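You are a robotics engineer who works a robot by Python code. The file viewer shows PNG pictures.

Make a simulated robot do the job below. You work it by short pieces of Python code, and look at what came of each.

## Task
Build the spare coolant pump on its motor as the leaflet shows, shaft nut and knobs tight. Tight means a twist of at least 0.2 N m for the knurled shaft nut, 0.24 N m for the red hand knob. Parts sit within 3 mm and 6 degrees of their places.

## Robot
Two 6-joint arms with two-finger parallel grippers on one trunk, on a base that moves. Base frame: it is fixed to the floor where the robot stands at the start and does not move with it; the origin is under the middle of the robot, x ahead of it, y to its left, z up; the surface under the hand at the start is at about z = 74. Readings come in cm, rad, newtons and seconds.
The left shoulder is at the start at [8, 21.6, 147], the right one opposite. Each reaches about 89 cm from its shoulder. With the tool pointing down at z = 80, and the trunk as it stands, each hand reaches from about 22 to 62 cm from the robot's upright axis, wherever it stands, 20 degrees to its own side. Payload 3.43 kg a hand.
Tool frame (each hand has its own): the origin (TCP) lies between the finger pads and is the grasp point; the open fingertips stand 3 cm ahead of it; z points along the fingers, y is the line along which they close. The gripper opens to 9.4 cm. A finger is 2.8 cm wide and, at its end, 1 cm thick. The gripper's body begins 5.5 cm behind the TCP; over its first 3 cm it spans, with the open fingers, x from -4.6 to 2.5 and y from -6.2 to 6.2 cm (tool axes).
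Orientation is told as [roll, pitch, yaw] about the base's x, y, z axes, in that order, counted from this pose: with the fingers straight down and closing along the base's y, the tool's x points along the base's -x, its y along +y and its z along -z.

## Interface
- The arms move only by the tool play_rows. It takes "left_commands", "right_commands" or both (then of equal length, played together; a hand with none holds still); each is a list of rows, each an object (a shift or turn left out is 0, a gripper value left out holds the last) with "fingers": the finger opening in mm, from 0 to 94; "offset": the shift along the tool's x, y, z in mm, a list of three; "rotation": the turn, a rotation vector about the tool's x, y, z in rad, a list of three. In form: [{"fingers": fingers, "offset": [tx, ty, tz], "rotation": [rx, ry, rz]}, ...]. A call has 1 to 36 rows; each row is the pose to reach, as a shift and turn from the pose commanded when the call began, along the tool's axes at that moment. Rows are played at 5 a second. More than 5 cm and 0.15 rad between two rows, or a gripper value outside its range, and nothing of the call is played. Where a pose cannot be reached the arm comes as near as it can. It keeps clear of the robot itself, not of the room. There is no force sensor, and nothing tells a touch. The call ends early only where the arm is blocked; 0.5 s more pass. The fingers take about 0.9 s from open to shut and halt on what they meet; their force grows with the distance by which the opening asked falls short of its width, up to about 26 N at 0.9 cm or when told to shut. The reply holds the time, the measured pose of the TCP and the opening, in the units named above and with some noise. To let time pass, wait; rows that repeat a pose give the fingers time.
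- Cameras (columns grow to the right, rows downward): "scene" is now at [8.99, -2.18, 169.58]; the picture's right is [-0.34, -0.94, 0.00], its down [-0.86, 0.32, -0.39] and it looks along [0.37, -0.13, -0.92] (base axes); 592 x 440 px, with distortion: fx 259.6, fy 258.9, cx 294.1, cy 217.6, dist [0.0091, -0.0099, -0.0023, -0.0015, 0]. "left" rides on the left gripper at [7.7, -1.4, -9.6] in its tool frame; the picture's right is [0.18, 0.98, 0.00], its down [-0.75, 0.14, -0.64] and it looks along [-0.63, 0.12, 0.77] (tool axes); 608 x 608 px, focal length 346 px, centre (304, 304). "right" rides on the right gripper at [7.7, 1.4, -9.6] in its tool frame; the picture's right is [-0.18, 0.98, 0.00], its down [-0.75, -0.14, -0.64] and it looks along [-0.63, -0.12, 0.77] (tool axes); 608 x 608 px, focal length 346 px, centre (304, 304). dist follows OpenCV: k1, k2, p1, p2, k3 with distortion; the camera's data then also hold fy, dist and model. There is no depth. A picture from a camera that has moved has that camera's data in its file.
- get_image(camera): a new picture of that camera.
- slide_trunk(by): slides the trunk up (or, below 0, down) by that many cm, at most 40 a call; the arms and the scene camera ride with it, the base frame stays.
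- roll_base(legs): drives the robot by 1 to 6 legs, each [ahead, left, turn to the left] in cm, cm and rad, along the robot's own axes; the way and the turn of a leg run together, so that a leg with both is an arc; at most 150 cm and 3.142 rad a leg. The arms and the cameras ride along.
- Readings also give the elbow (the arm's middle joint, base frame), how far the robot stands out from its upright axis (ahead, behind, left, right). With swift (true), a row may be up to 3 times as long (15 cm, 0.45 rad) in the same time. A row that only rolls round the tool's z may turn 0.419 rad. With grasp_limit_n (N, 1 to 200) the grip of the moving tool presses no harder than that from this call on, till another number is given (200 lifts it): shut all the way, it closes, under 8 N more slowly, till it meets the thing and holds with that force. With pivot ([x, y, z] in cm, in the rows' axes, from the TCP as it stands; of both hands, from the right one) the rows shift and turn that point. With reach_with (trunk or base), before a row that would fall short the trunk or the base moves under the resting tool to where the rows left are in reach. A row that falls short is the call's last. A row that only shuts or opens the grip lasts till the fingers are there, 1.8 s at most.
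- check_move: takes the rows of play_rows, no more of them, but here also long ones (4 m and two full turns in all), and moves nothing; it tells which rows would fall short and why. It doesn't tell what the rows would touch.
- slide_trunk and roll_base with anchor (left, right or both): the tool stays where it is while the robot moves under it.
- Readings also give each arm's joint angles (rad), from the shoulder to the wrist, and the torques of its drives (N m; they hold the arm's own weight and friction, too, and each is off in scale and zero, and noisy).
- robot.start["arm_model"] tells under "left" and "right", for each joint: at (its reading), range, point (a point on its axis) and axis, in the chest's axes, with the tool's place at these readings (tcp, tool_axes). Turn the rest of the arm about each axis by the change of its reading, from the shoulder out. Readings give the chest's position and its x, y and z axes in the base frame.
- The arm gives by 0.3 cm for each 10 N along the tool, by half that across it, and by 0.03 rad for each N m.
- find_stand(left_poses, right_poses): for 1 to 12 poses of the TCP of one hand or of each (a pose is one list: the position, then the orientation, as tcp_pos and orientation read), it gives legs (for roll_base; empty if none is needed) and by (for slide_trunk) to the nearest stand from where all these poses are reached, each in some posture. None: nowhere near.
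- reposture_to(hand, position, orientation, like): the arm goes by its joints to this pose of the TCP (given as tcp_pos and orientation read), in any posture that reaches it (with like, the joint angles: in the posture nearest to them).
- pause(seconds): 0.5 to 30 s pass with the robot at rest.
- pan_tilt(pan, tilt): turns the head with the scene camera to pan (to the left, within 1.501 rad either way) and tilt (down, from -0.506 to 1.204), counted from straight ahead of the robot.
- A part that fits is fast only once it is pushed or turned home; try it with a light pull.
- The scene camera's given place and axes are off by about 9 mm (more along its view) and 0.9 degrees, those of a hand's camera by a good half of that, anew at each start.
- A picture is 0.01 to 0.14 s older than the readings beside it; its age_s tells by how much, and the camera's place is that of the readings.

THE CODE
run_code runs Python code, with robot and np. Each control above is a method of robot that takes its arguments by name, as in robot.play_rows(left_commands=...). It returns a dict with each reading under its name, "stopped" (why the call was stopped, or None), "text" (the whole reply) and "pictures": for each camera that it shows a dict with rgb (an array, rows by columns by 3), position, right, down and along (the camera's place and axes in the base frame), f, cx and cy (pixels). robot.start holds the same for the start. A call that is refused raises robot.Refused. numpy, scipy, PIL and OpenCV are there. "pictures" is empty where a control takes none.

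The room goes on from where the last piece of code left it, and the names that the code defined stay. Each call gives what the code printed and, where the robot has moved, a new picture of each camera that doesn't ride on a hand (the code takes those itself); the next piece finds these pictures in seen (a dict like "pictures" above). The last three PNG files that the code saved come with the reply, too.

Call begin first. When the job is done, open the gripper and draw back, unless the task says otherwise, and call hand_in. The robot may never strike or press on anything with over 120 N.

Request:
begin()

```text
The code runs in /workdir/runs/start0.
time: 0.0
left_tcp_pos: [68.09, 36.88, 115.27]
left_orientation: [0.0, 0.0, 0.0]
left_gripper_width: 9.39
left_joint angles: [0.25, 0.916, 0.0, 1.021, 0.0, -1.937, -0.25]
left_joint torques: [-0.31, 20.25, -0.57, 7.03, 0.09, -0.24, -0.06]
left_elbow: [38.08, 29.31, 127.88]
right_tcp_pos: [35.04, -48.22, 100.1]
right_orientation: [-0.001, -0.001, 0.0]
right_gripper_width: 9.4
right_joint angles: [0.78, 0.103, 0.0, 1.876, 0.0, -1.979, -0.778]
right_joint torques: [-0.08, 10.62, -0.04, 6.41, -0.03, -0.06, -0.02]
right_elbow: [13.42, -26.69, 111.35]
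trunk travel left (down, up): [-80.1, 3.9]
robot x, y, heading: [-0.14, -0.33, 0.003]
stands out: [72.7, 33.3, 43.1, 54.5]
chest position: [-0.01, -0.07, 146.96]
chest axes: [[1.0, 0.0, -0.0003], [0.0, 1.0, 0.0], [0.0003, 0.0, 1.0]]
head pan, tilt: [-0.351, 1.168]
at 0 s; pictures: scene
```

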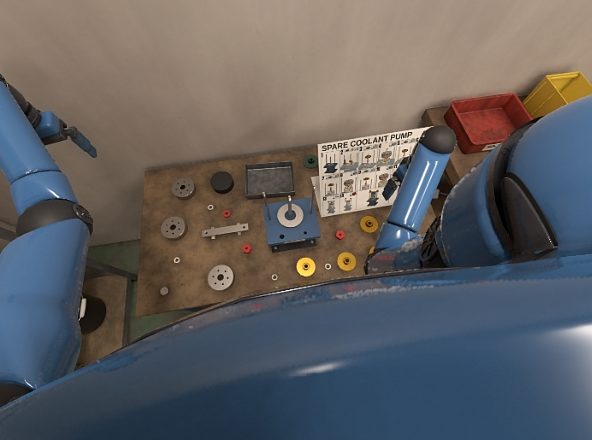

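```python
import json, time
from PIL import Image
s=robot.start
for k,v in s.items():
    if k not in('pictures',): print(k, v)
for k,p in s['pictures'].items(): print(k,{a:b for a,b in p.items() if a!='rgb'})
Image.fromarray(s['pictures']['scene']['rgb']).resize((1776,1320),Image.LANCZOS).save('scene0.png')
r=robot.get_image(camera='right'); print(r['text'])
Image.fromarray(r['pictures']['right']['rgb']).save('right.png')
r=robot.get_image(camera='left')
Image.fromarray(r['pictures']['left']['rgb']).save('left.png')
```

```text
stopped None
text time: 0.0
left_tcp_pos: [68.09, 36.88, 115.27]
left_orientation: [0.0, 0.0, 0.0]
left_gripper_width: 9.39
left_joint angles: [0.25, 0.916, 0.0, 1.021, 0.0, -1.937, -0.25]
left_joint torques: [-0.31, 20.25, -0.57, 7.03, 0.09, -0.24, -0.06]
left_elbow: [38.08, 29.31, 127.88]
right_tcp_pos: [35.04, -48.22, 100.1]
right_orientation: [-0.001, -0.001, 0.0]
right_gripper_width: 9.4
right_joint angles: [0.78, 0.103, 0.0, 1.876, 0.0, -1.979, -0.778]
right_joint torques: [-0.08, 10.62, -0.04, 6.41, -0.03, -0.06, -0.02]
right_elbow: [13.42, -26.69, 111.35]
trunk travel left (down, up): [-80.1, 3.9]
robot x, y, heading: [-0.14, -0.33, 0.003]
stands out: [72.7, 33.3, 43.1, 54.5]
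chest position: [-0.01, -0.07, 146.96]
chest axes: [[1.0, 0.0, -0.0003], [0.0, 1.0, 0.0], [0.0003, 0.0, 1.0]]
head pan, tilt: [-0.351, 1.168]
time 0.0
left_tcp_pos [68.09, 36.88, 115.27]
left_orientation [0.0, 0.0, 0.0]
left_gripper_width 9.39
left_joint angles [0.25, 0.916, 0.0, 1.021, 0.0, -1.937, -0.25]
left_joint torques [-0.31, 20.25, -0.57, 7.03, 0.09, -0.24, -0.06]
left_elbow [38.08, 29.31, 127.88]
right_tcp_pos [35.04, -48.22, 100.1]
right_orientation [-0.001, -0.001, 0.0]
right_gripper_width 9.4
right_joint angles [0.78, 0.103, 0.0, 1.876, 0.0, -1.979, -0.778]
right_joint torques [-0.08, 10.62, -0.04, 6.41, -0.03, -0.06, -0.02]
right_elbow [13.42, -26.69, 111.35]
trunk travel left (down, up) [-80.1, 3.9]
robot x, y, heading [-0.14, -0.33, 0.003]
stands out [72.7, 33.3, 43.1, 54.5]
chest position [-0.01, -0.07, 146.96]
chest axes [[1.0, 0.0, -0.0003], [0.0, 1.0, 0.0], [0.0003, 0.0, 1.0]]
head pan, tilt [-0.351, 1.168]
arm_model {'left': {'at': [0.24993, 0.91717, 0.0, 1.02049, 0.0, -1.93766, -0.25011], 'range': [[-1.8675, 1.8675], [-1.15192, 2.16421], [0.0, 0.0], [0.03491, 2.56563], [-2.86234, 2.86234], [-2.00713, 2.00713], [-3.00197, 3.00197]], 'point': [[7.96, 21.56, 10.21], [7.96, 21.56, 0.02], [16.33, 23.7, -6.59], [38.03, 29.24, -19.07], [48.5, 31.91, -18.88], [68.03, 36.9, -11.13], [68.03, 36.9, -18.13]], 'axis': [[-0.0003, 0.0, 1.0], [0.2474, -0.9689, 0.0001], [0.0, 0.0, 0.0], [0.2474, -0.9689, 0.0001], [-0.9043, -0.2309, -0.3589], [0.2474, -0.9689, 0.0001], [-0.0003, 0.0, 1.0]], 'slides': [False, False, False, False, False, False, False], 'tcp': [68.04, 36.9, -31.63], 'tool_axes': [[-1.0, 0.0001, -0.0003], [0.0001, 1.0, 0.0], [0.0003, 0.0, -1.0]]}, 'right': {'at': [0.77946, 0.10263, 0.0, 1.87658, 0.00052, -1.97885, -0.77859], 'range': [[-1.8675, 1.8675], [-1.15192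, 2.16421], [0.0, 0.0], [0.03491, 2.56563], [-2.86234, 2.86234], [-2.00713, 2.00713], [-3.00197, 3.00197]], 'point': [[7.96, -21.56, 10.21], [7.96, -21.56, 0.02], [8.76, -22.34, -10.79], [13.23, -26.76, -35.65], [20.91, -34.35, -35.01], [35.0, -48.28, -26.43], [35.01, -48.28, -33.43]], 'axis': [[0.0003, 0.0, -1.0], [-0.703, -0.7112, -0.0002], [0.0, 0.0, 0.0], [-0.703, -0.7112, -0.0002], [0.6526, -0.6451, 0.3973], [-0.7028, -0.7114, -0.0006], [0.0008, 0.0, -1.0]], 'slides': [False, False, False, False, False, False, False], 'tcp': [35.02, -48.28, -46.93], 'tool_axes': [[-1.0, 0.0008, -0.0008], [0.0008, 1.0, 0.0], [0.0008, 0.0, -1.0]]}}
scene {'position': array([  8.99,  -2.18, 169.58]), 'right': array([-3.432e-01, -9.393e-01,  1.000e-04]), 'down': array([-0.864 ,  0.3156, -0.3923]), 'along': array([ 0.3685, -0.1347, -0.9198]), 'f': 259.6, 'cx': 294.1, 'cy': 217.6, 'fy': 258.9, 'dist': array([ 0.0091, -0.0099, -0.0023, -0.0015,  0.    ]), 'model': 'radial', 'age_s': 0.05}
right {'position': array([ 27.38, -46.83, 109.58]), 'right': array([1.842e-01, 9.829e-01, 6.000e-04]), 'down': array([ 0.7539, -0.1417,  0.6415]), 'along': array([ 0.6307, -0.1177, -0.7671]), 'f': 346.4, 'cx': 304.0, 'cy': 304.0, 'age_s': 0.046}
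left {'position': array([ 60.54,  35.58, 124.74]), 'right': array([-0.1849,  0.9828, -0.0017]), 'down': array([0.7535, 0.1428, 0.6417]), 'along': array([ 0.6309,  0.1173, -0.7669]), 'f': 346.4, 'cx': 304.0, 'cy': 304.0, 'age_s': 0.055}
taken
at 0 s; pictures: scene0.png, right.png, left.png
```

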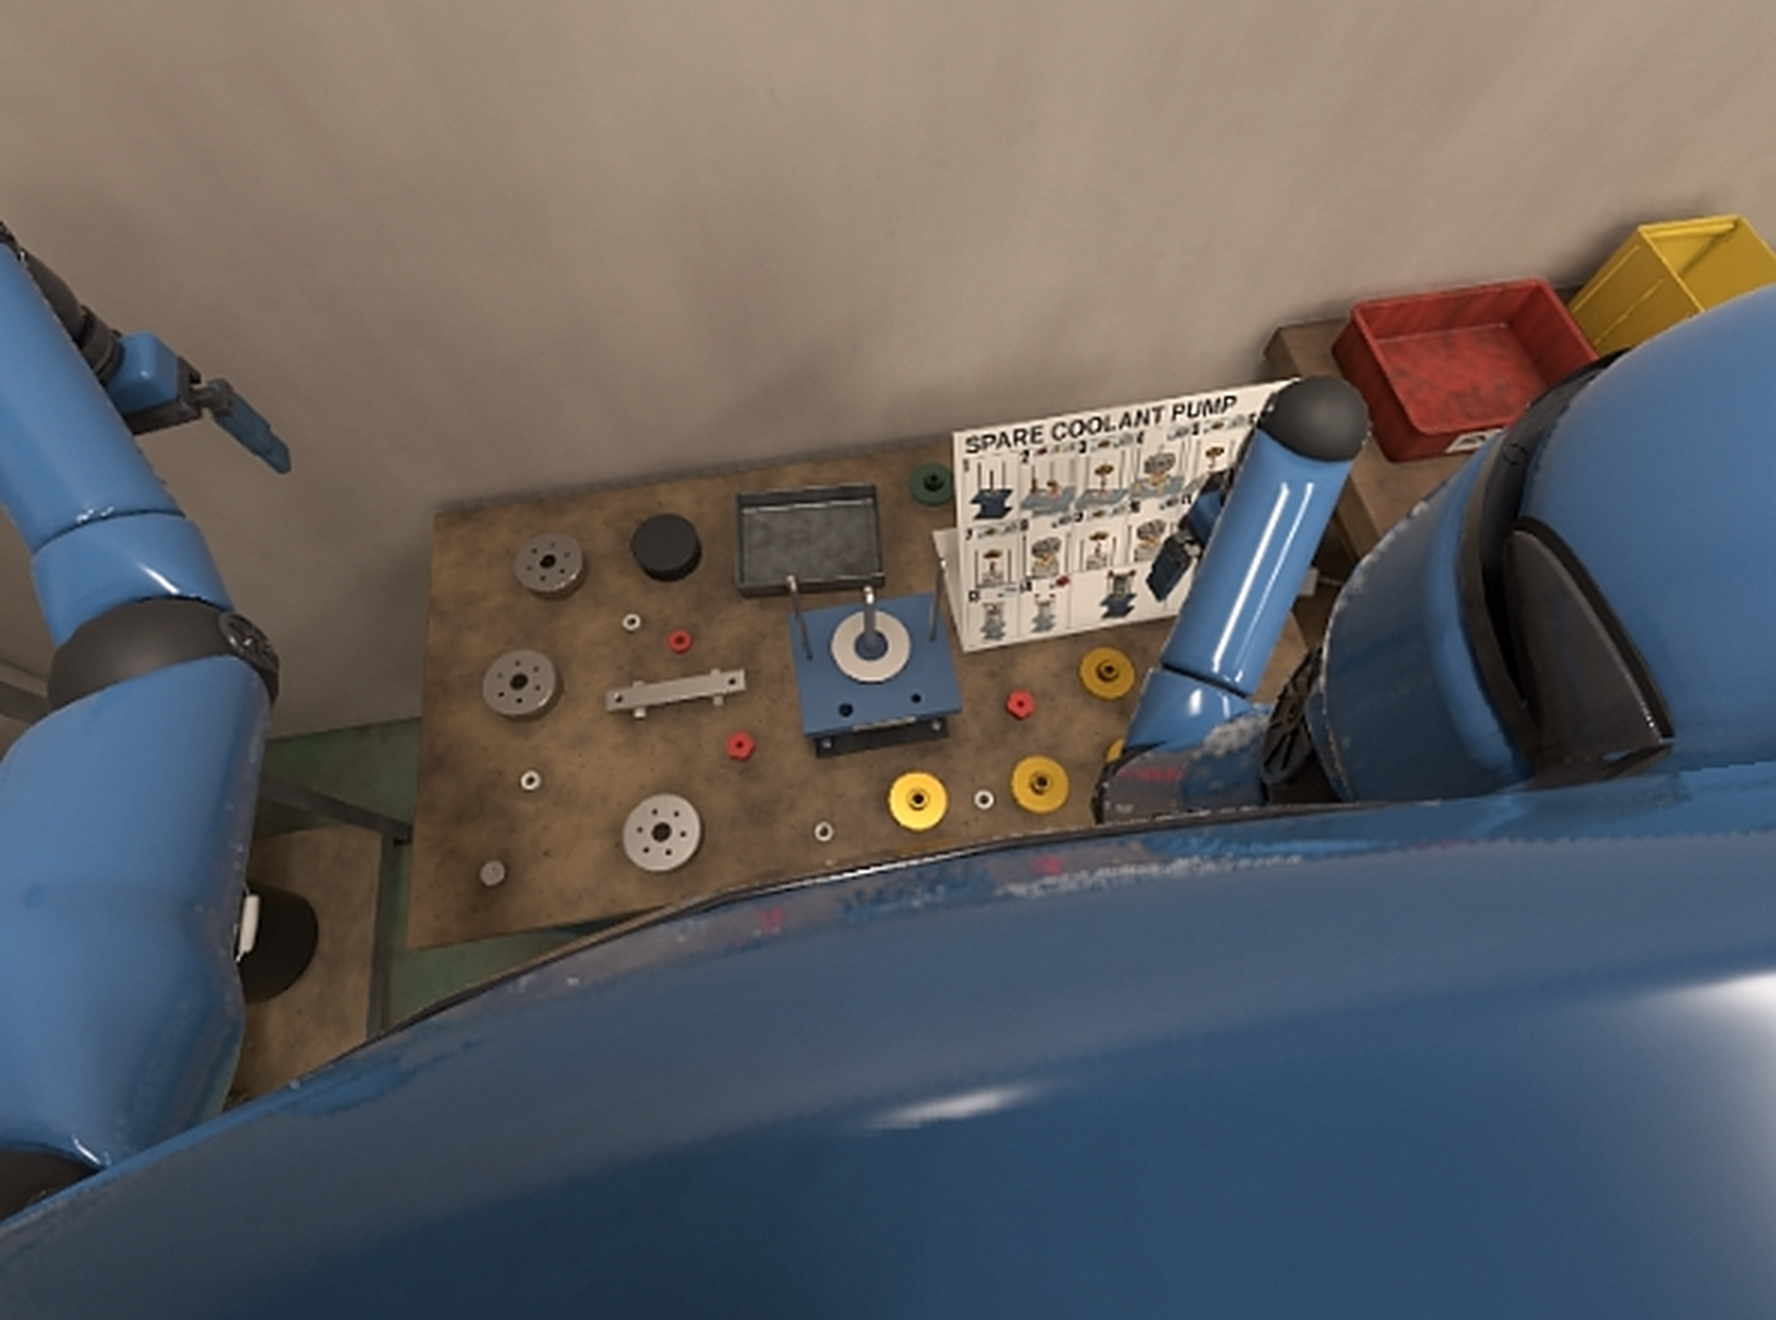

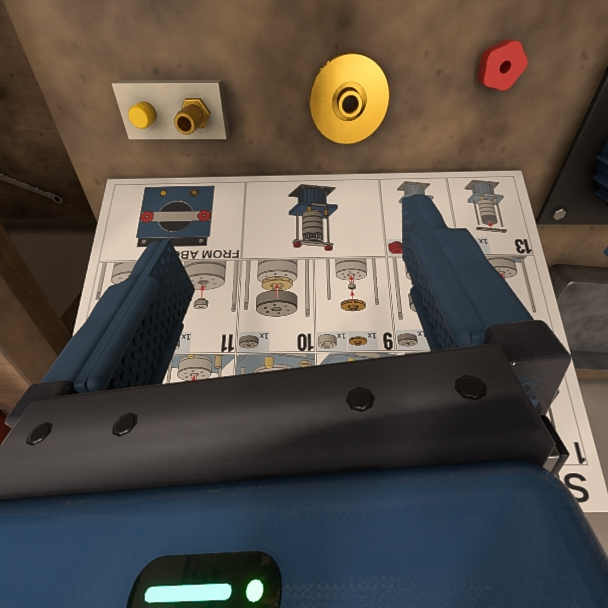

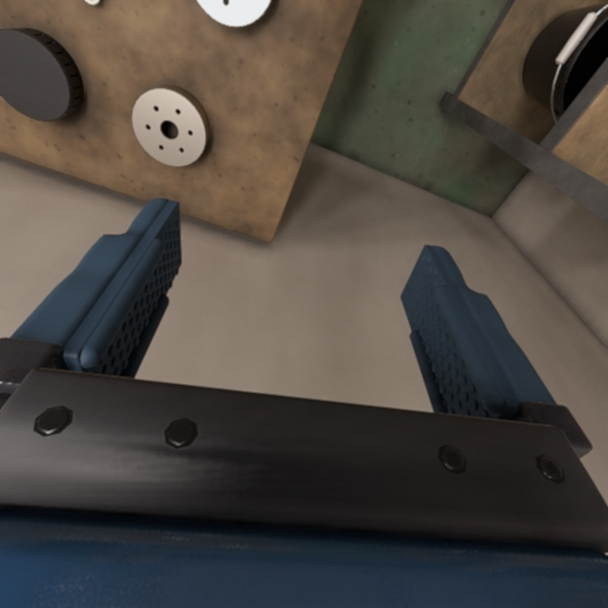

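```python
lib = r'''
import numpy as np, cv2, time, json, pickle
from PIL import Image, ImageDraw
from scipy.spatial.transform import Rotation as Rot
np.set_printoptions(precision=3,suppress=True,linewidth=160)
R0=np.diag([-1.,1.,-1.])
ST={}
def upd(r):
    for k,v in r.items():
        if k not in ('pictures','text'): ST[k]=v
    return r
def rpy2R(o): return Rot.from_euler('xyz',o).as_matrix()@R0
def R2rpy(R): return Rot.from_matrix(R@R0).as_euler('xyz')
def pose(h): return np.array(ST[h+'_tcp_pos'],float), rpy2R(ST[h+'_orientation'])
def ray(p,u,v):
    if 'dist' in p and p.get('dist') is not None:
        K=np.array([[p['f'],0,p['cx']],[0,p.get('fy',p['f']),p['cy']],[0,0,1]])
        x,y=cv2.undistortPoints(np.array([[[u,v]]],float),K,np.array(p['dist'],float))[0,0]
    else: x,y=(u-p['cx'])/p['f'],(v-p['cy'])/p['f']
    d=np.array(p['along'])+x*np.array(p['right'])+y*np.array(p['down'])
    return d/np.linalg.norm(d)
def onz(p,u,v,z):
    d=ray(p,u,v); o=np.array(p['position']); return o+d*(z-o[2])/d[2]
def proj(p,X):
    X=np.asarray(X,float); D=X-np.array(p['position'])
    z=D@np.array(p['along']); x=D@np.array(p['right'])/z; y=D@np.array(p['down'])/z
    if 'dist' in p and p.get('dist') is not None:
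        k1,k2,p1,p2,k3=p['dist']; r2=x*x+y*y; f=1+k1*r2+k2*r2*r2+k3*r2**3
        x,y=x*f+2*p1*x*y+p2*(r2+2*x*x), y*f+p1*(r2+2*y*y)+2*p2*x*y
    return np.stack([p['cx']+p['f']*x,p['cy']+p.get('fy',p['f'])*y],-1)
def tri(obs):
    A=np.zeros((3,3));b=np.zeros(3)
    for p,u,v in obs:
        d=ray(p,u,v);M=np.eye(3)-np.outer(d,d);A+=M;b+=M@np.array(p['position'])
    X=np.linalg.solve(A,b)
    return X,[np.round(proj(p,X)-[u,v],1) for p,u,v in obs]
PICS={}
def snap(cam,name=None,save=True,scale=1.5,rot=False):
    r=upd(robot.get_image(camera=cam)); p=dict(r['pictures'][cam]); p['cam']=cam
    if cam!='scene':
        p['tcp'],p['R']=pose(cam); p['grip']=ST[cam+'_gripper_width']; p['q']=list(ST[cam+'_joint angles'])
    name=name or cam
    PICS[name]=p
    if save:
        im=Image.fromarray(p['rgb'])
        if rot: im=im.rotate(180)
        if scale!=1: im=im.resize((int(im.width*scale),int(im.height*scale)),Image.LANCZOS)
        im.save(name+'.png')
    return p
def crop(p,box,s=4,name='crop',rot=False,grid=0):
    if isinstance(p,str): p=PICS[p]
    im=Image.fromarray(p['rgb']).crop(box); im=im.resize((int(im.width*s),int(im.height*s)),Image.BICUBIC)
    if grid:
        d=ImageDraw.Draw(im)
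        for x in range((box[0]//grid+1)*grid,box[2],grid):
            X=(x-box[0]+.5)*s; d.line([X,0,X,8],fill=(0,255,0)); d.text((X+2,8),str(x),fill=(0,255,0))
            for y in range((box[1]//grid+1)*grid,box[3],grid):
                Y=(y-box[1]+.5)*s; d.ellipse([X-1,Y-1,X+1,Y+1],fill=(0,255,0))
        for y in range((box[1]//grid+1)*grid,box[3],grid):
            Y=(y-box[1]+.5)*s; d.line([0,Y,8,Y],fill=(0,255,0)); d.text((10,Y-5),str(y),fill=(0,255,0))
    if rot: im=im.rotate(180)
    if name: im.save(name+'.png')
    return im
def mkrows(P0,Rm0,targets,step=4.0,astep=0.13):
    # targets: list of (P,R[,fingers]); straight interpolation
    rows=[];Pa,Ra=P0,Rm0
    for t in targets:
        Pb,Rb=np.array(t[0],float),t[1]
        rv=Rot.from_matrix(Ra.T@Rb).as_rotvec()
        n=max(1,int(np.ceil(max(np.linalg.norm(Pb-Pa)/step,np.linalg.norm(rv)/astep)-1e-9)))
        for i in range(1,n+1):
            P=Pa+(Pb-Pa)*i/n; R=Ra@Rot.from_rotvec(rv*i/n).as_matrix()
            row={'offset':[float(x) for x in Rm0.T@(P-P0)*10],'rotation':[float(x) for x in Rot.from_matrix(Rm0.T@R).as_rotvec()]}
            if len(t)>2 and t[2] is not None: row['fingers']=float(t[2])
            rows.append(row)
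        Pa,Ra=Pb,Rb
    return rows
def brief(h):
    print(h,'t',ST['time'],'pos',ST[h+'_tcp_pos'],'ori',ST[h+'_orientation'],'w',ST[h+'_gripper_width'],'q',ST[h+'_joint angles'],'stopped',ST.get('stopped'))
def play(h,rows,**kw):
    r=upd(robot.play_rows(**{h+'_commands':rows},**kw))
    if r['stopped']: print('STOPPED:',r['stopped'])
    return r
def goto(h,P,R=None,fingers=None,step=4.0,astep=0.13,quiet=False,**kw):
    P0,Rm0=pose(h)
    if R is None: R=Rm0
    R=np.array(R,float)
    if R.shape==(3,): R=rpy2R(R)
    rows=mkrows(P0,Rm0,[(P,R,fingers)],step,astep)
    assert len(rows)<=36
    r=play(h,rows,**kw)
    if not quiet: brief(h)
    return r
def check(h,P,R):
    P0,Rm0=pose(h); R=np.array(R,float)
    if R.shape==(3,): R=rpy2R(R)
    rows=mkrows(P0,Rm0,[(P,R)],4,.13)
    return robot.check_move(**{h+'_commands':rows})['text']
'''
open('lib.py','w').write(lib); exec(lib)
upd(robot.start)
sc=robot.start['pictures']['scene']
pts=dict(stageA=(548,562),stageB=(519,682),stageC=(661,831),cap=(666,545),spA=(631,622),spB=(530,780),spC=(823,831),spD=(984,799),redA=(680,640),redB=(740,745),redC=(1019,704),nut=(492,872),bar=(676,690),impA=(918,799),impB=(1040,783),impC=(1107,671),green=(932,482),tray=(810,540),motorbase=(880,745),leafBL=(966,650),t1=(437,512),t2=(410,947))
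for k,(u,v) in pts.items(): print(k,onz(sc,u/3-.33,v/3-.33,75))
```

```text
stageA [75.78  22.831 75.   ]
stageB [59.279 29.683 75.   ]
stageC [34.203 17.032 75.   ]
cap [72.898  6.851 75.   ]
spA [62.823 14.144 75.   ]
spB [45.833 30.654 75.   ]
spC [27.518 -1.24  75.   ]
spD [ 24.444 -20.963  75.   ]
redA [58.004  8.645 75.   ]
redB [41.311  5.17  75.   ]
redC [ 34.276 -30.005  75.   ]
nut [36.307 36.793 75.   ]
bar [51.264 10.891 75.   ]
impA [ 27.222 -13.376  75.   ]
impB [ 23.906 -28.232  75.   ]
impC [ 34.509 -42.684  75.   ]
green [ 70.037 -32.049  75.   ]
tray [ 66.796 -12.337  75.   ]
motorbase [ 35.273 -11.351  75.   ]
leafBL [ 43.636 -26.5    75.   ]
t1 [89.256 36.096 75.   ]
t2 [31.117 46.828 75.   ]
at 0 s; pictures: none, as the robot has not moved
```

```python
goto('right',[43,-45,106],[0,-0.4,-0.19])
p=snap('right','leaf1',scale=2,rot=True)
```

```text
right t 1.3 pos [43.02, -45.19, 106.11] ori [-0.003, -0.4, -0.192] w 9.4 q [0.682, 0.07, 0.0, 2.066, 0.187, -1.775, -0.417] stopped None
at 1 s; pictures: scene, leaf1.png
```

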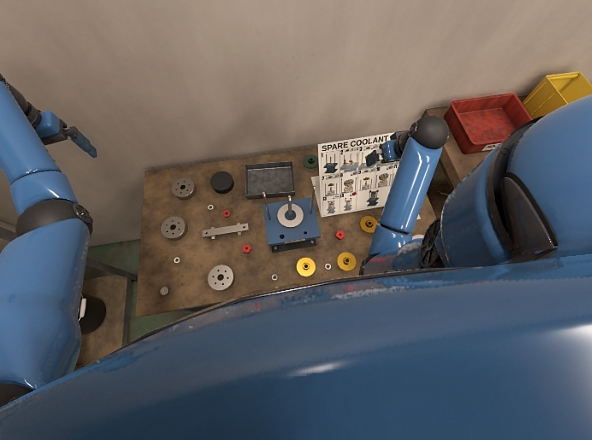

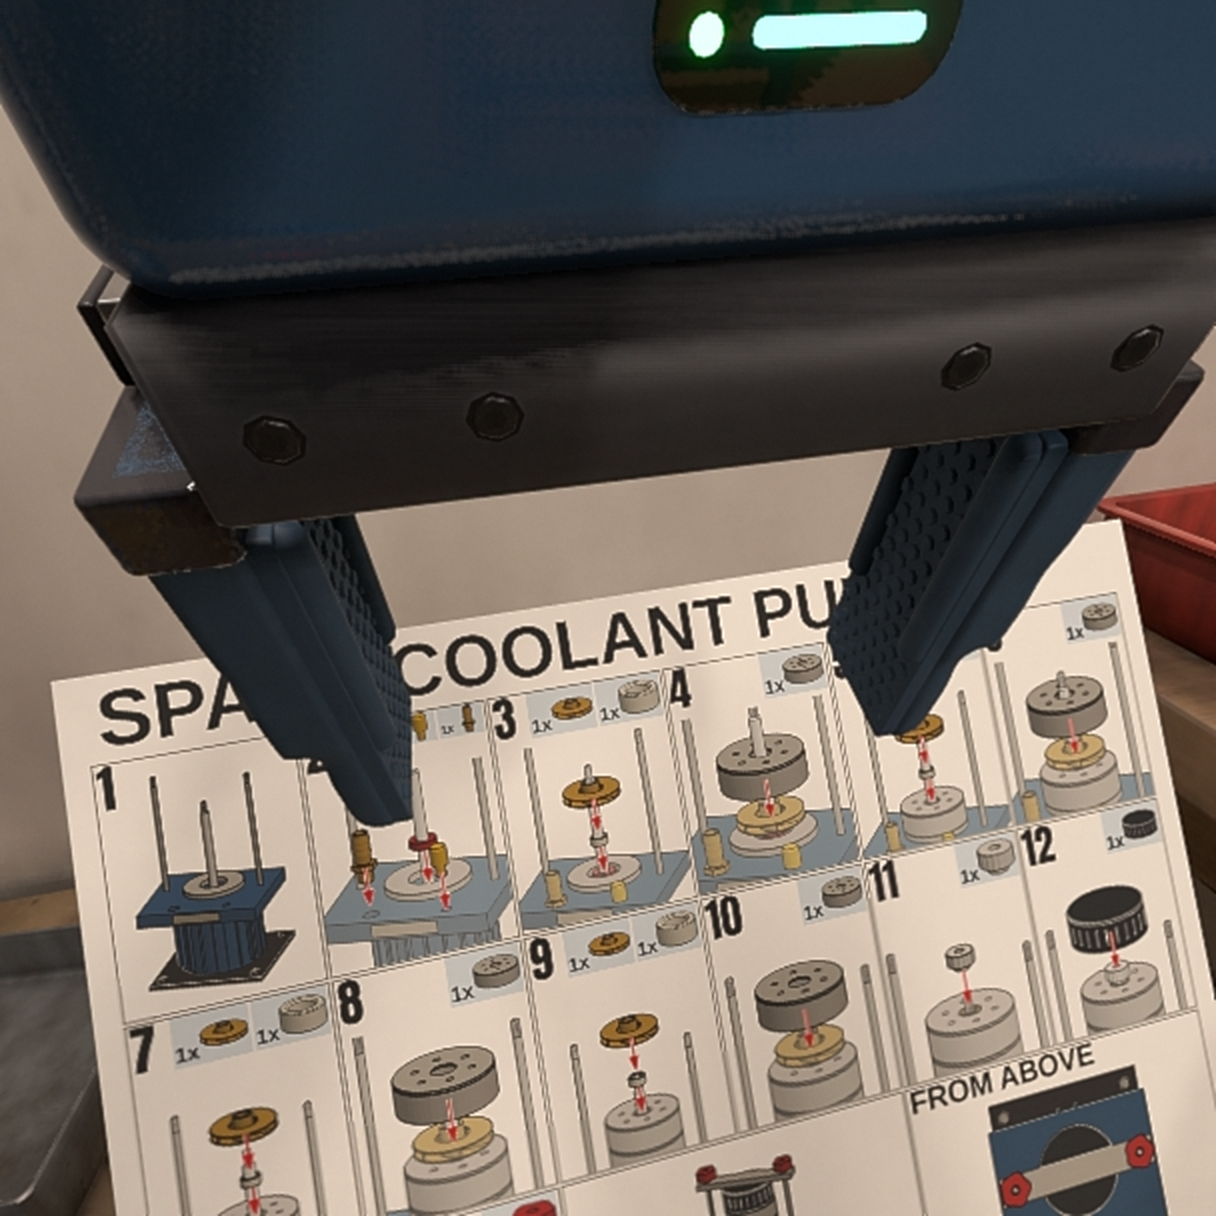

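```python
p=PICS['leaf1']
def unrot(u,v,s=2): return (607.5-(u+.5)/s+0.0,607.5-(v+.5)/s)
TL=tri([(sc,952/3,432/3),(p,*unrot(52,682))]);print(TL)
TR=tri([(sc,1300/3,379/3),(p,*unrot(1120,519))]);print(TR)
print(onz(sc,966/3,650/3,74))
```

```text
(array([ 60.112, -29.285,  98.968]), [array([ 0.2, -0.7]), array([ 1.8, -2.9])])
(array([ 50.706, -68.306, 101.078]), [array([3. , 1.7]), array([17.1,  2.8])])
[ 43.823 -26.826  74.   ]
at 1 s; pictures: none, as the robot has not moved
```

```python
LTL=np.array([60.1,-29.3,99.0]); yawT=-0.19
uf=np.array([np.cos(yawT),np.sin(yawT),0]); ur=np.array([np.sin(yawT),-np.cos(yawT),0])
ld=-(16.5*uf+np.array([0,0,25.]));ld/=np.linalg.norm(ld); ln=np.cross(ld,ur); print(ln)
def leafpt(s,t): return LTL+s*ur+t*ld
def rect(p,s0,s1,t0,t1,k=45,name='rect'):
    S,T=np.meshgrid(np.arange(s0,s1,1/k),np.arange(t0,t1,1/k))
    X=LTL+S[...,None]*ur+T[...,None]*ld
    uv=proj(p,X).astype(np.float32)
    im=cv2.remap(p['rgb'],uv[...,0],uv[...,1],cv2.INTER_CUBIC)
    Image.fromarray(im).save(name+'.png')
R=rpy2R([0,-0.8,yawT])
for s in (12,):
    P=leafpt(s,7)-R@np.array([3.8,1.8,9.5]); print(P, check('right',P,R))
```

```text
[-0.82   0.158  0.551]
[ 49.615 -41.336 102.502] every row is in reach
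at 1 s; pictures: scene
```

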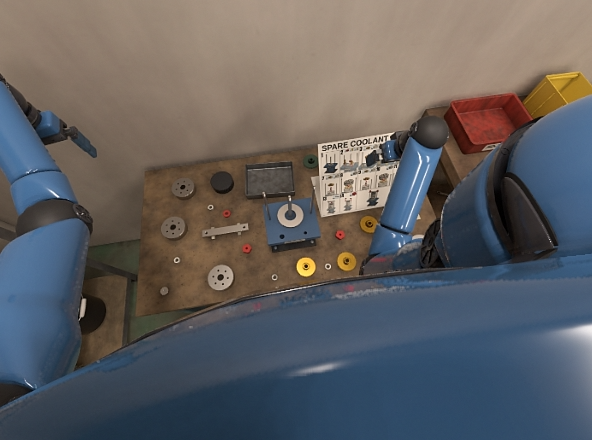

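```python
goto('right',P,R)
p=snap('right','leaf2',scale=2,rot=True)
rect(p,-1,27,0,17,k=55,name='rect')
```

```text
right t 2.6 pos [49.57, -41.23, 102.47] ori [0.007, -0.796, -0.194] w 9.4 q [0.559, -0.082, 0.0, 1.965, 0.291, -1.14, -0.384] stopped None
at 3 s; pictures: scene, leaf2.png, rect.png
```

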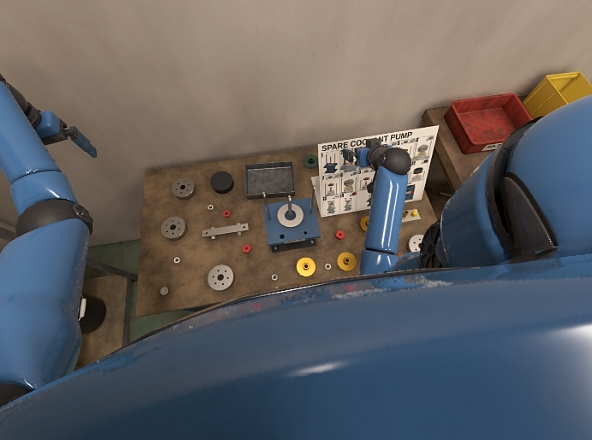

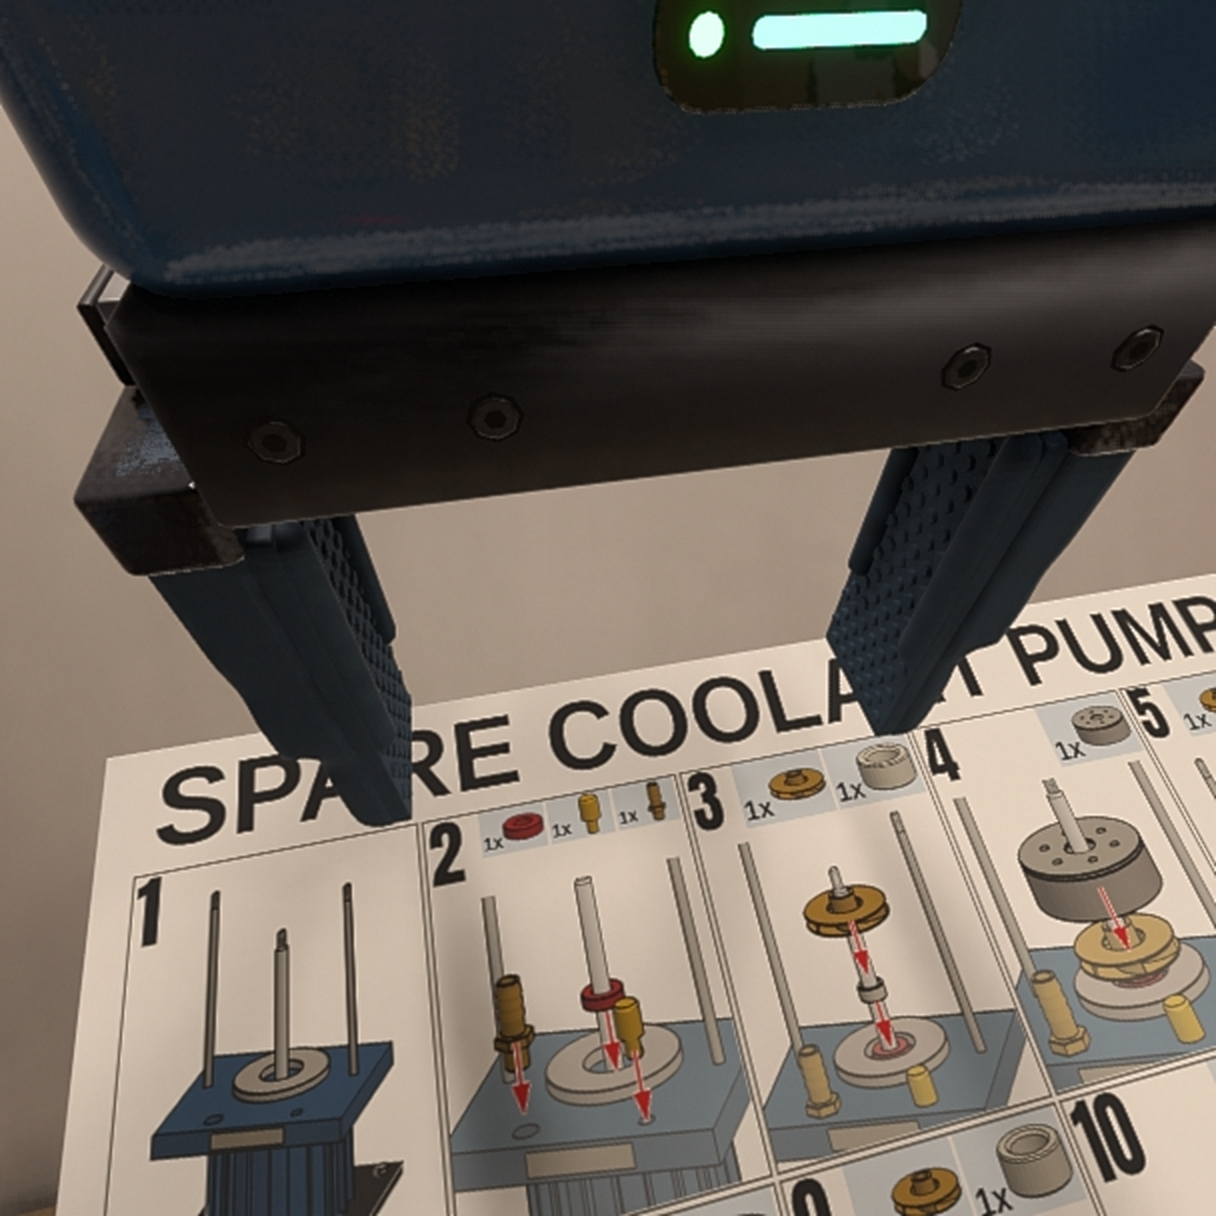

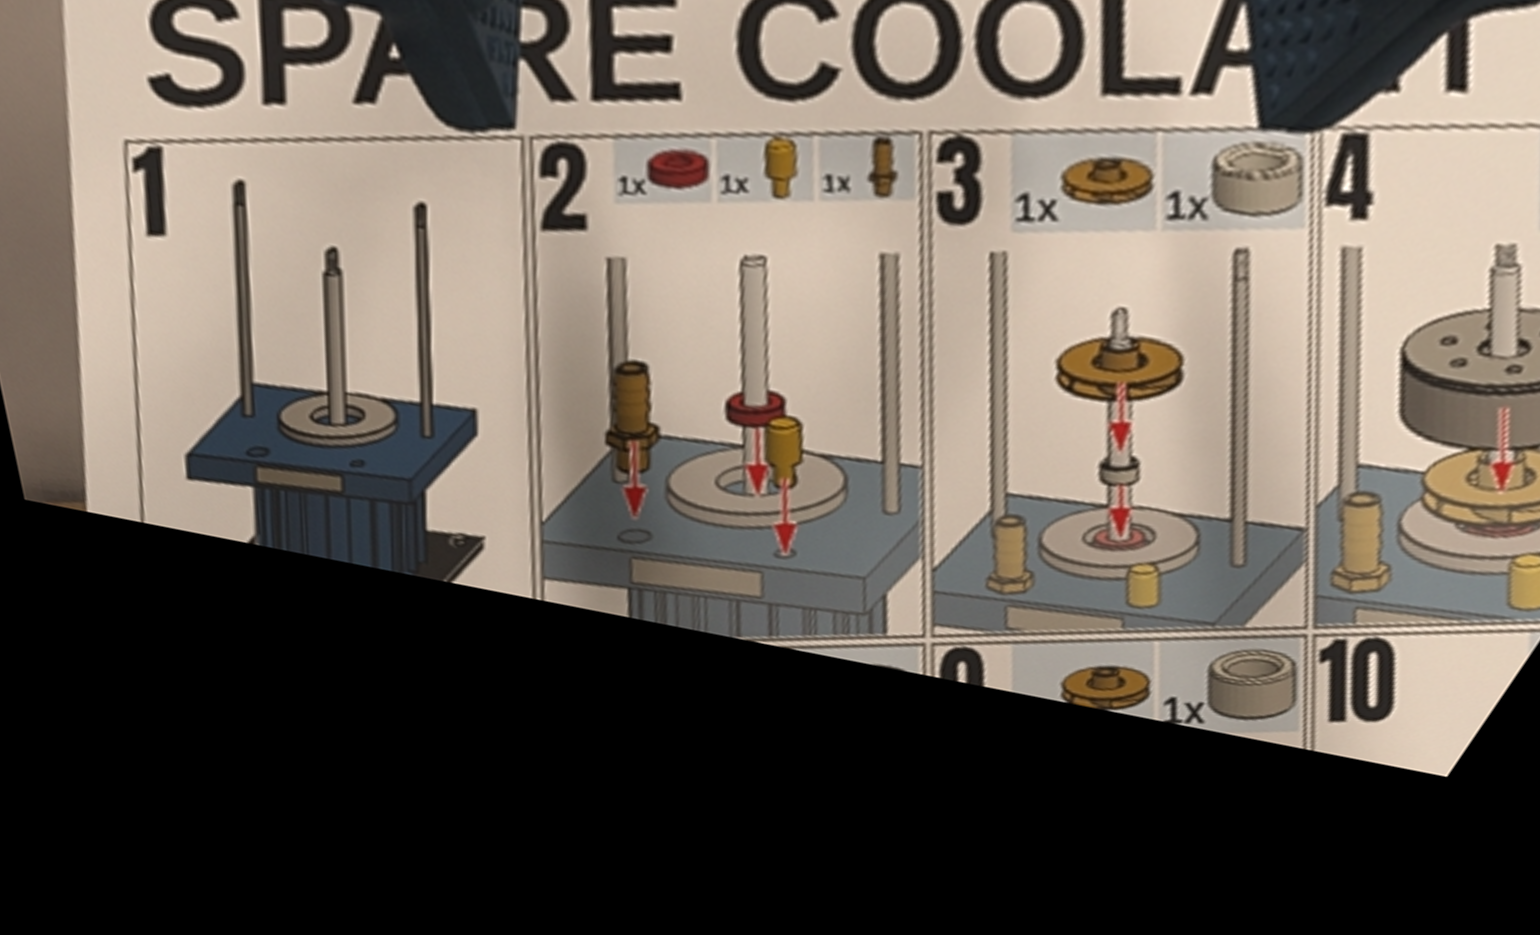

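```python
P=leafpt(30,8)-R@np.array([3.8,1.8,10.5]); print(check('right',P,R))
goto('right',P,R)
p=snap('right','leaf3',save=False); rect(p,17,43,0,17,k=55,name='rect1')
P=leafpt(31,16)-R@np.array([3.8,1.8,10.5]); print(P,check('right',P,R))
goto('right',P,R)
p=snap('right','leaf4',save=False); rect(p,17,43,9,26,k=55,name='rect2')
```

```text
every row is in reach
right t 4.2 pos [45.23, -58.89, 102.12] ori [-0.001, -0.807, -0.184] w 9.4 q [0.991, 0.168, 0.0, 1.662, 0.578, -1.258, -0.822] stopped None
[ 40.454 -58.923  95.688] every row is in reach
right t 5.3 pos [40.41, -58.89, 95.87] ori [0.002, -0.8, -0.198] w 9.4 q [1.089, 0.089, 0.0, 1.567, 0.653, -1.173, -1.004] stopped None
at 5 s; pictures: scene, rect1.png, rect2.png
```

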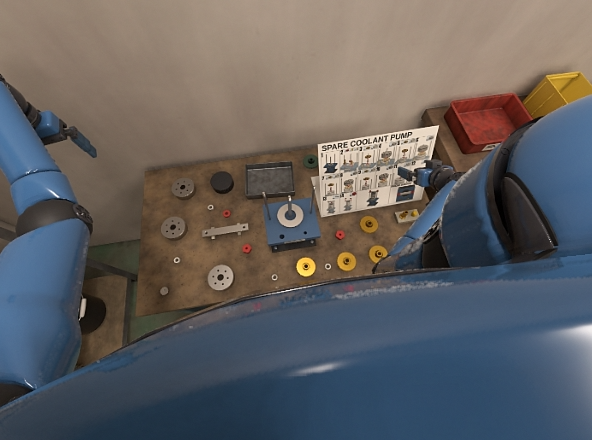

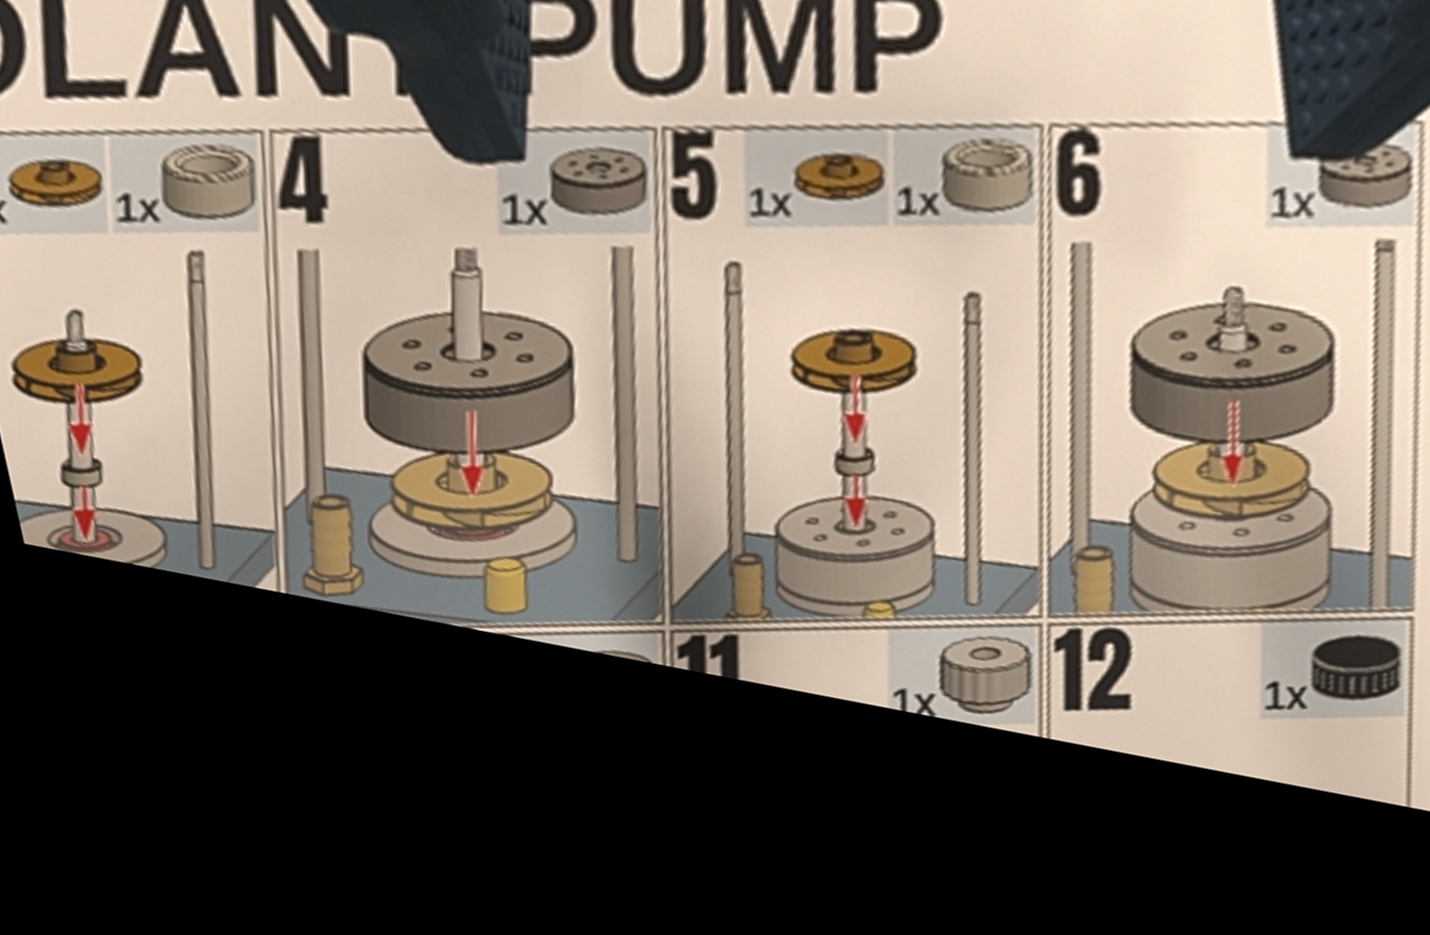

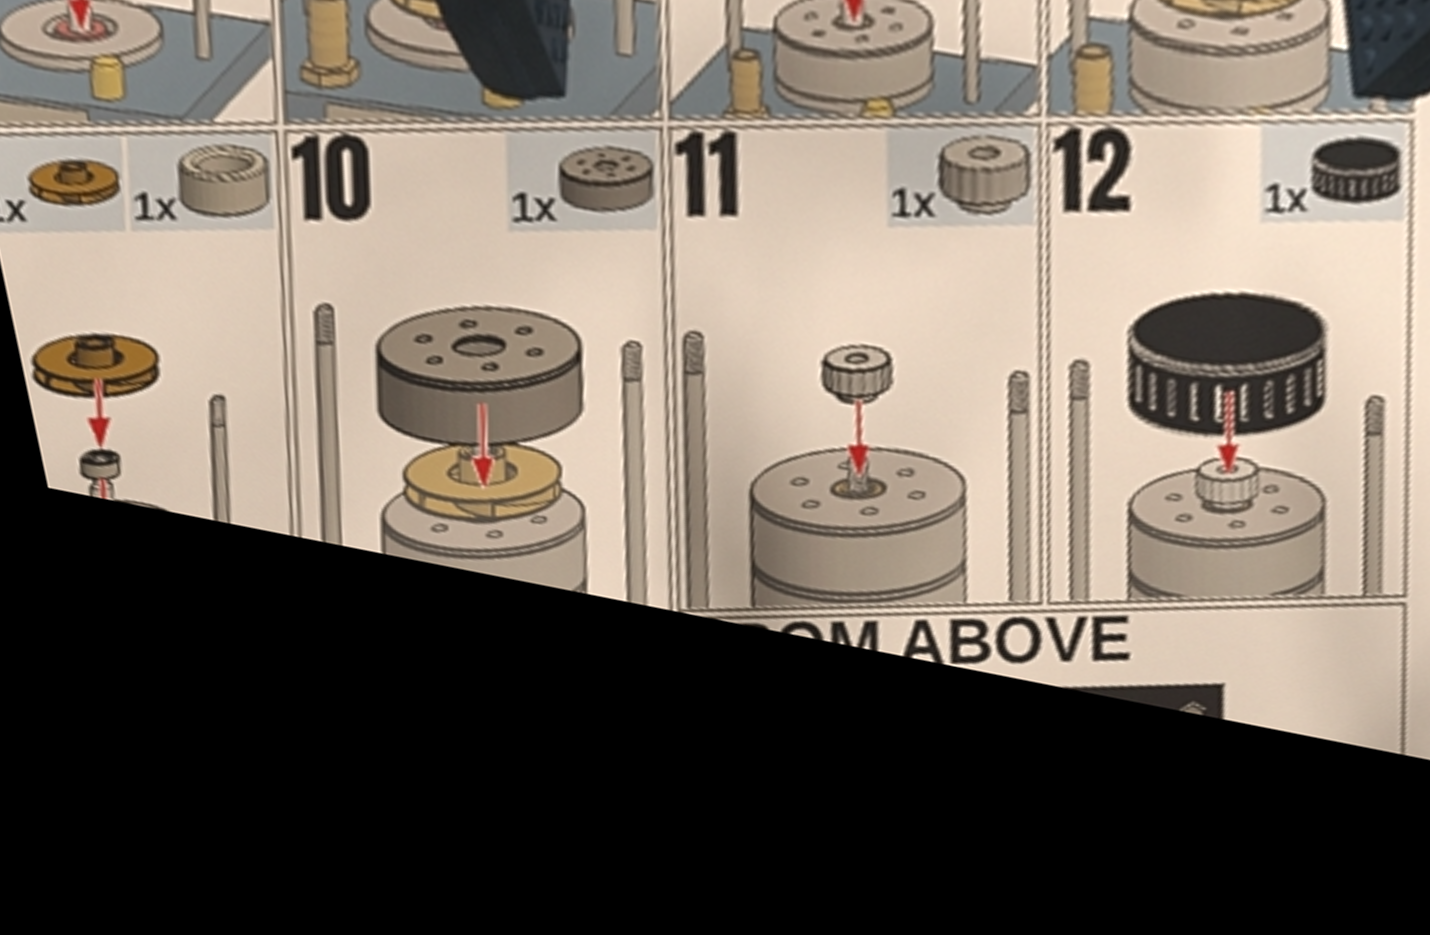

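```python
R=rpy2R([0,-0.55,yawT])
P=leafpt(29,25)-R@np.array([3.8,1.8,11.5]); print(P,check('right',P,R))
goto('right',P,R)
p=snap('right','leaf5',save=False); rect(p,14,43,17,31,k=52,name='rect1')
P=leafpt(11,16)-R@np.array([3.8,1.8,11.5]); print(P,check('right',P,R))
goto('right',P,R)
p=snap('right','leaf6',save=False); rect(p,-1,26,10,26,k=55,name='rect2')
```

```text
[ 38.038 -56.422  89.925] every row is in reach
right t 6.0 pos [37.96, -56.74, 89.72] ori [-0.006, -0.545, -0.184] w 9.4 q [1.04, 0.08, 0.0, 1.491, 0.426, -1.22, -0.93] stopped None
[ 46.306 -39.682  97.436] every row is in reach
right t 7.7 pos [46.25, -39.09, 97.55] ori [0.001, -0.552, -0.193] w 9.4 q [0.513, -0.103, 0.0, 1.932, 0.173, -1.306, -0.321] stopped None
at 8 s; pictures: scene, rect1.png, rect2.png
```

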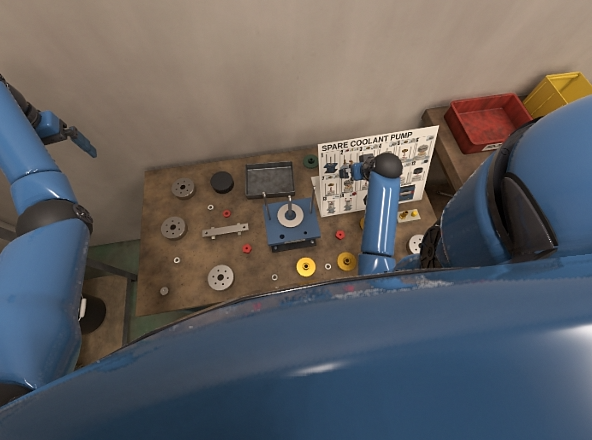

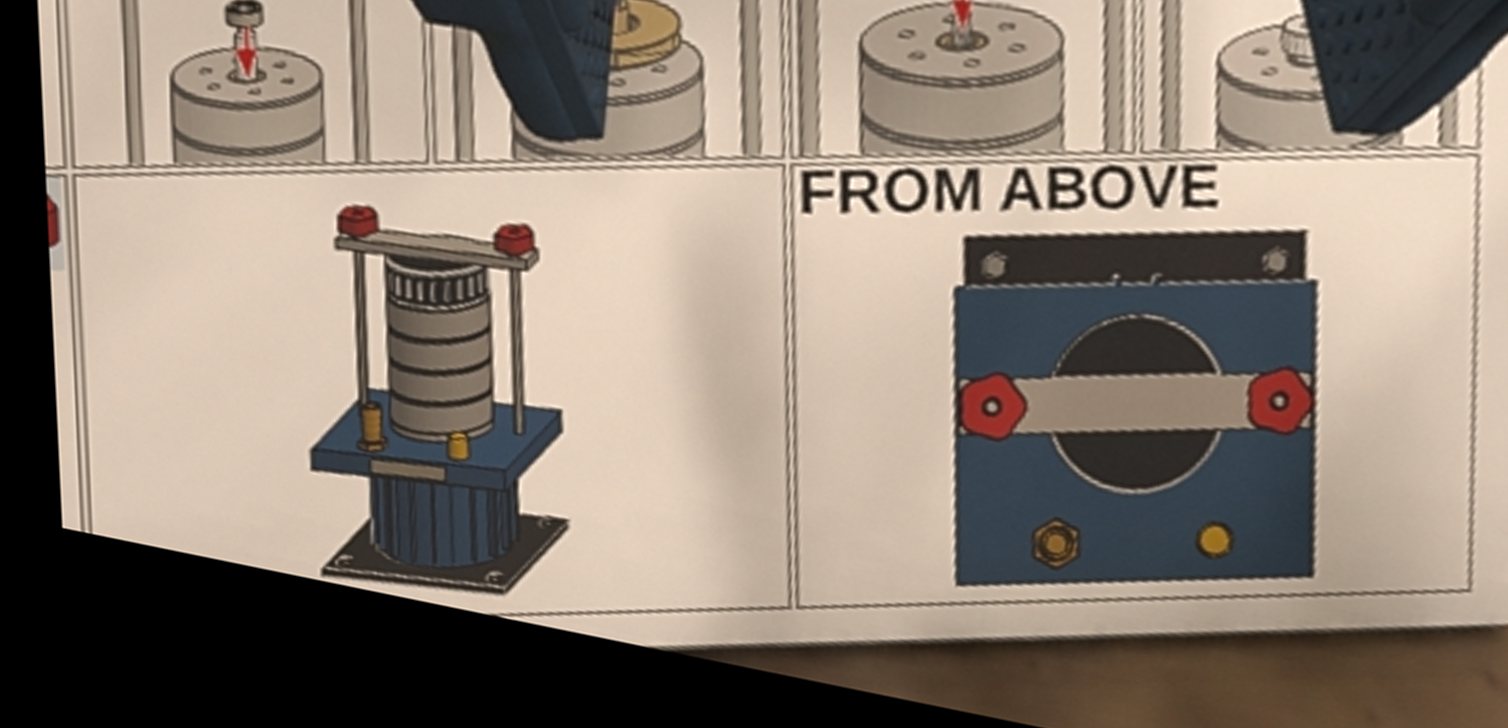

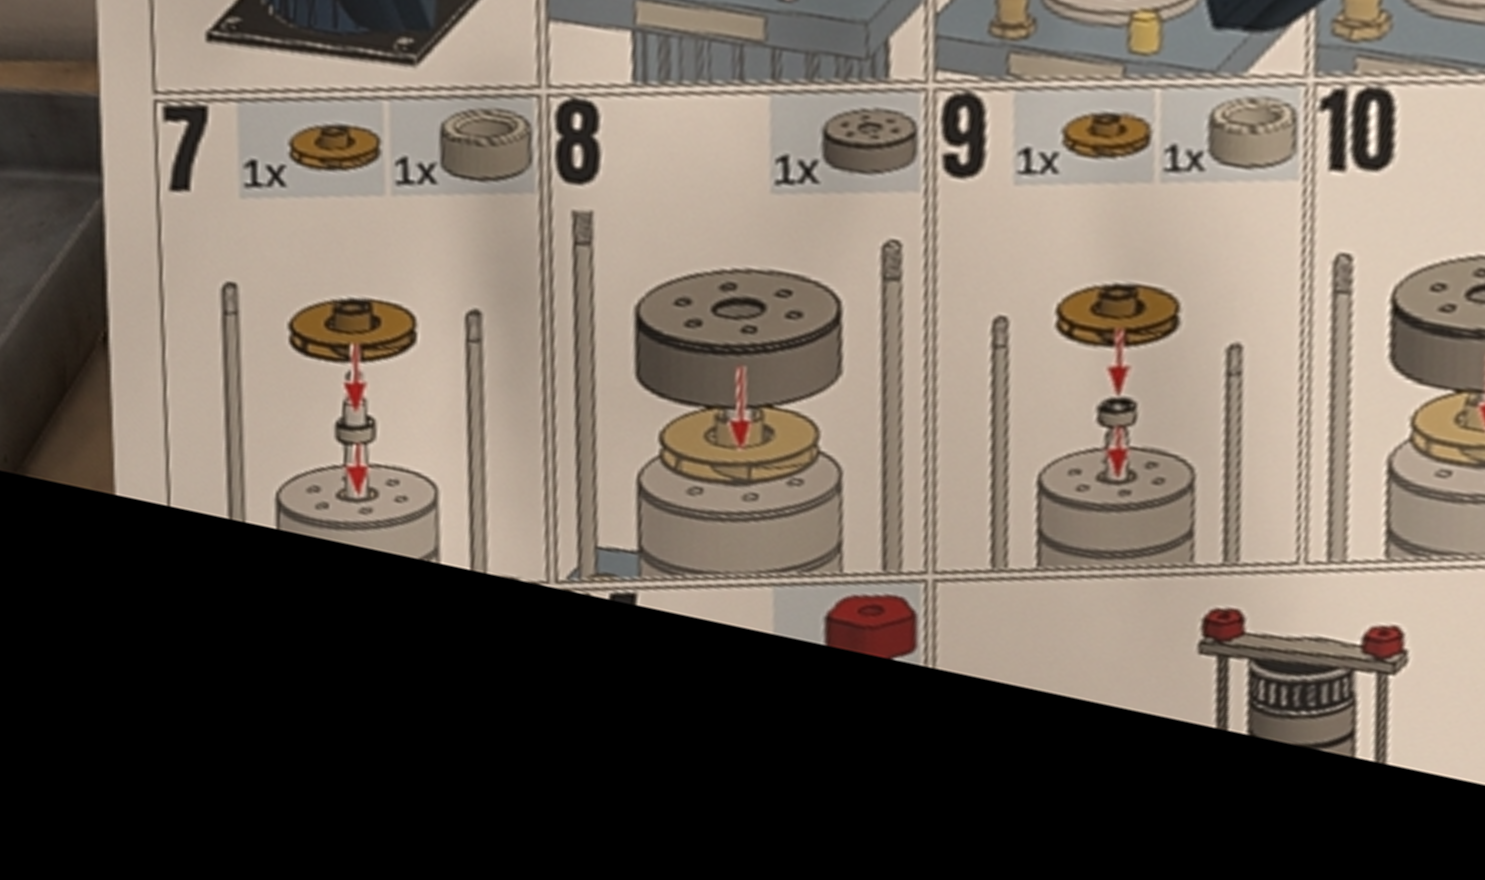

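```python
P=leafpt(10,24.5)-R@np.array([3.8,1.8,11.5]); print(P,check('right',P,R))
goto('right',P,R)
p=snap('right','leaf7',scale=1.5,rot=True); rect(p,-1,22,17,31,k=65,name='rect2')
```

```text
[ 41.897 -37.815  90.342] every row is in reach
right t 8.8 pos [41.81, -37.88, 90.37] ori [0.003, -0.554, -0.193] w 9.4 q [0.555, -0.229, 0.0, 1.822, 0.215, -1.082, -0.415] stopped None
at 9 s; pictures: scene, leaf7.png, rect2.png
```

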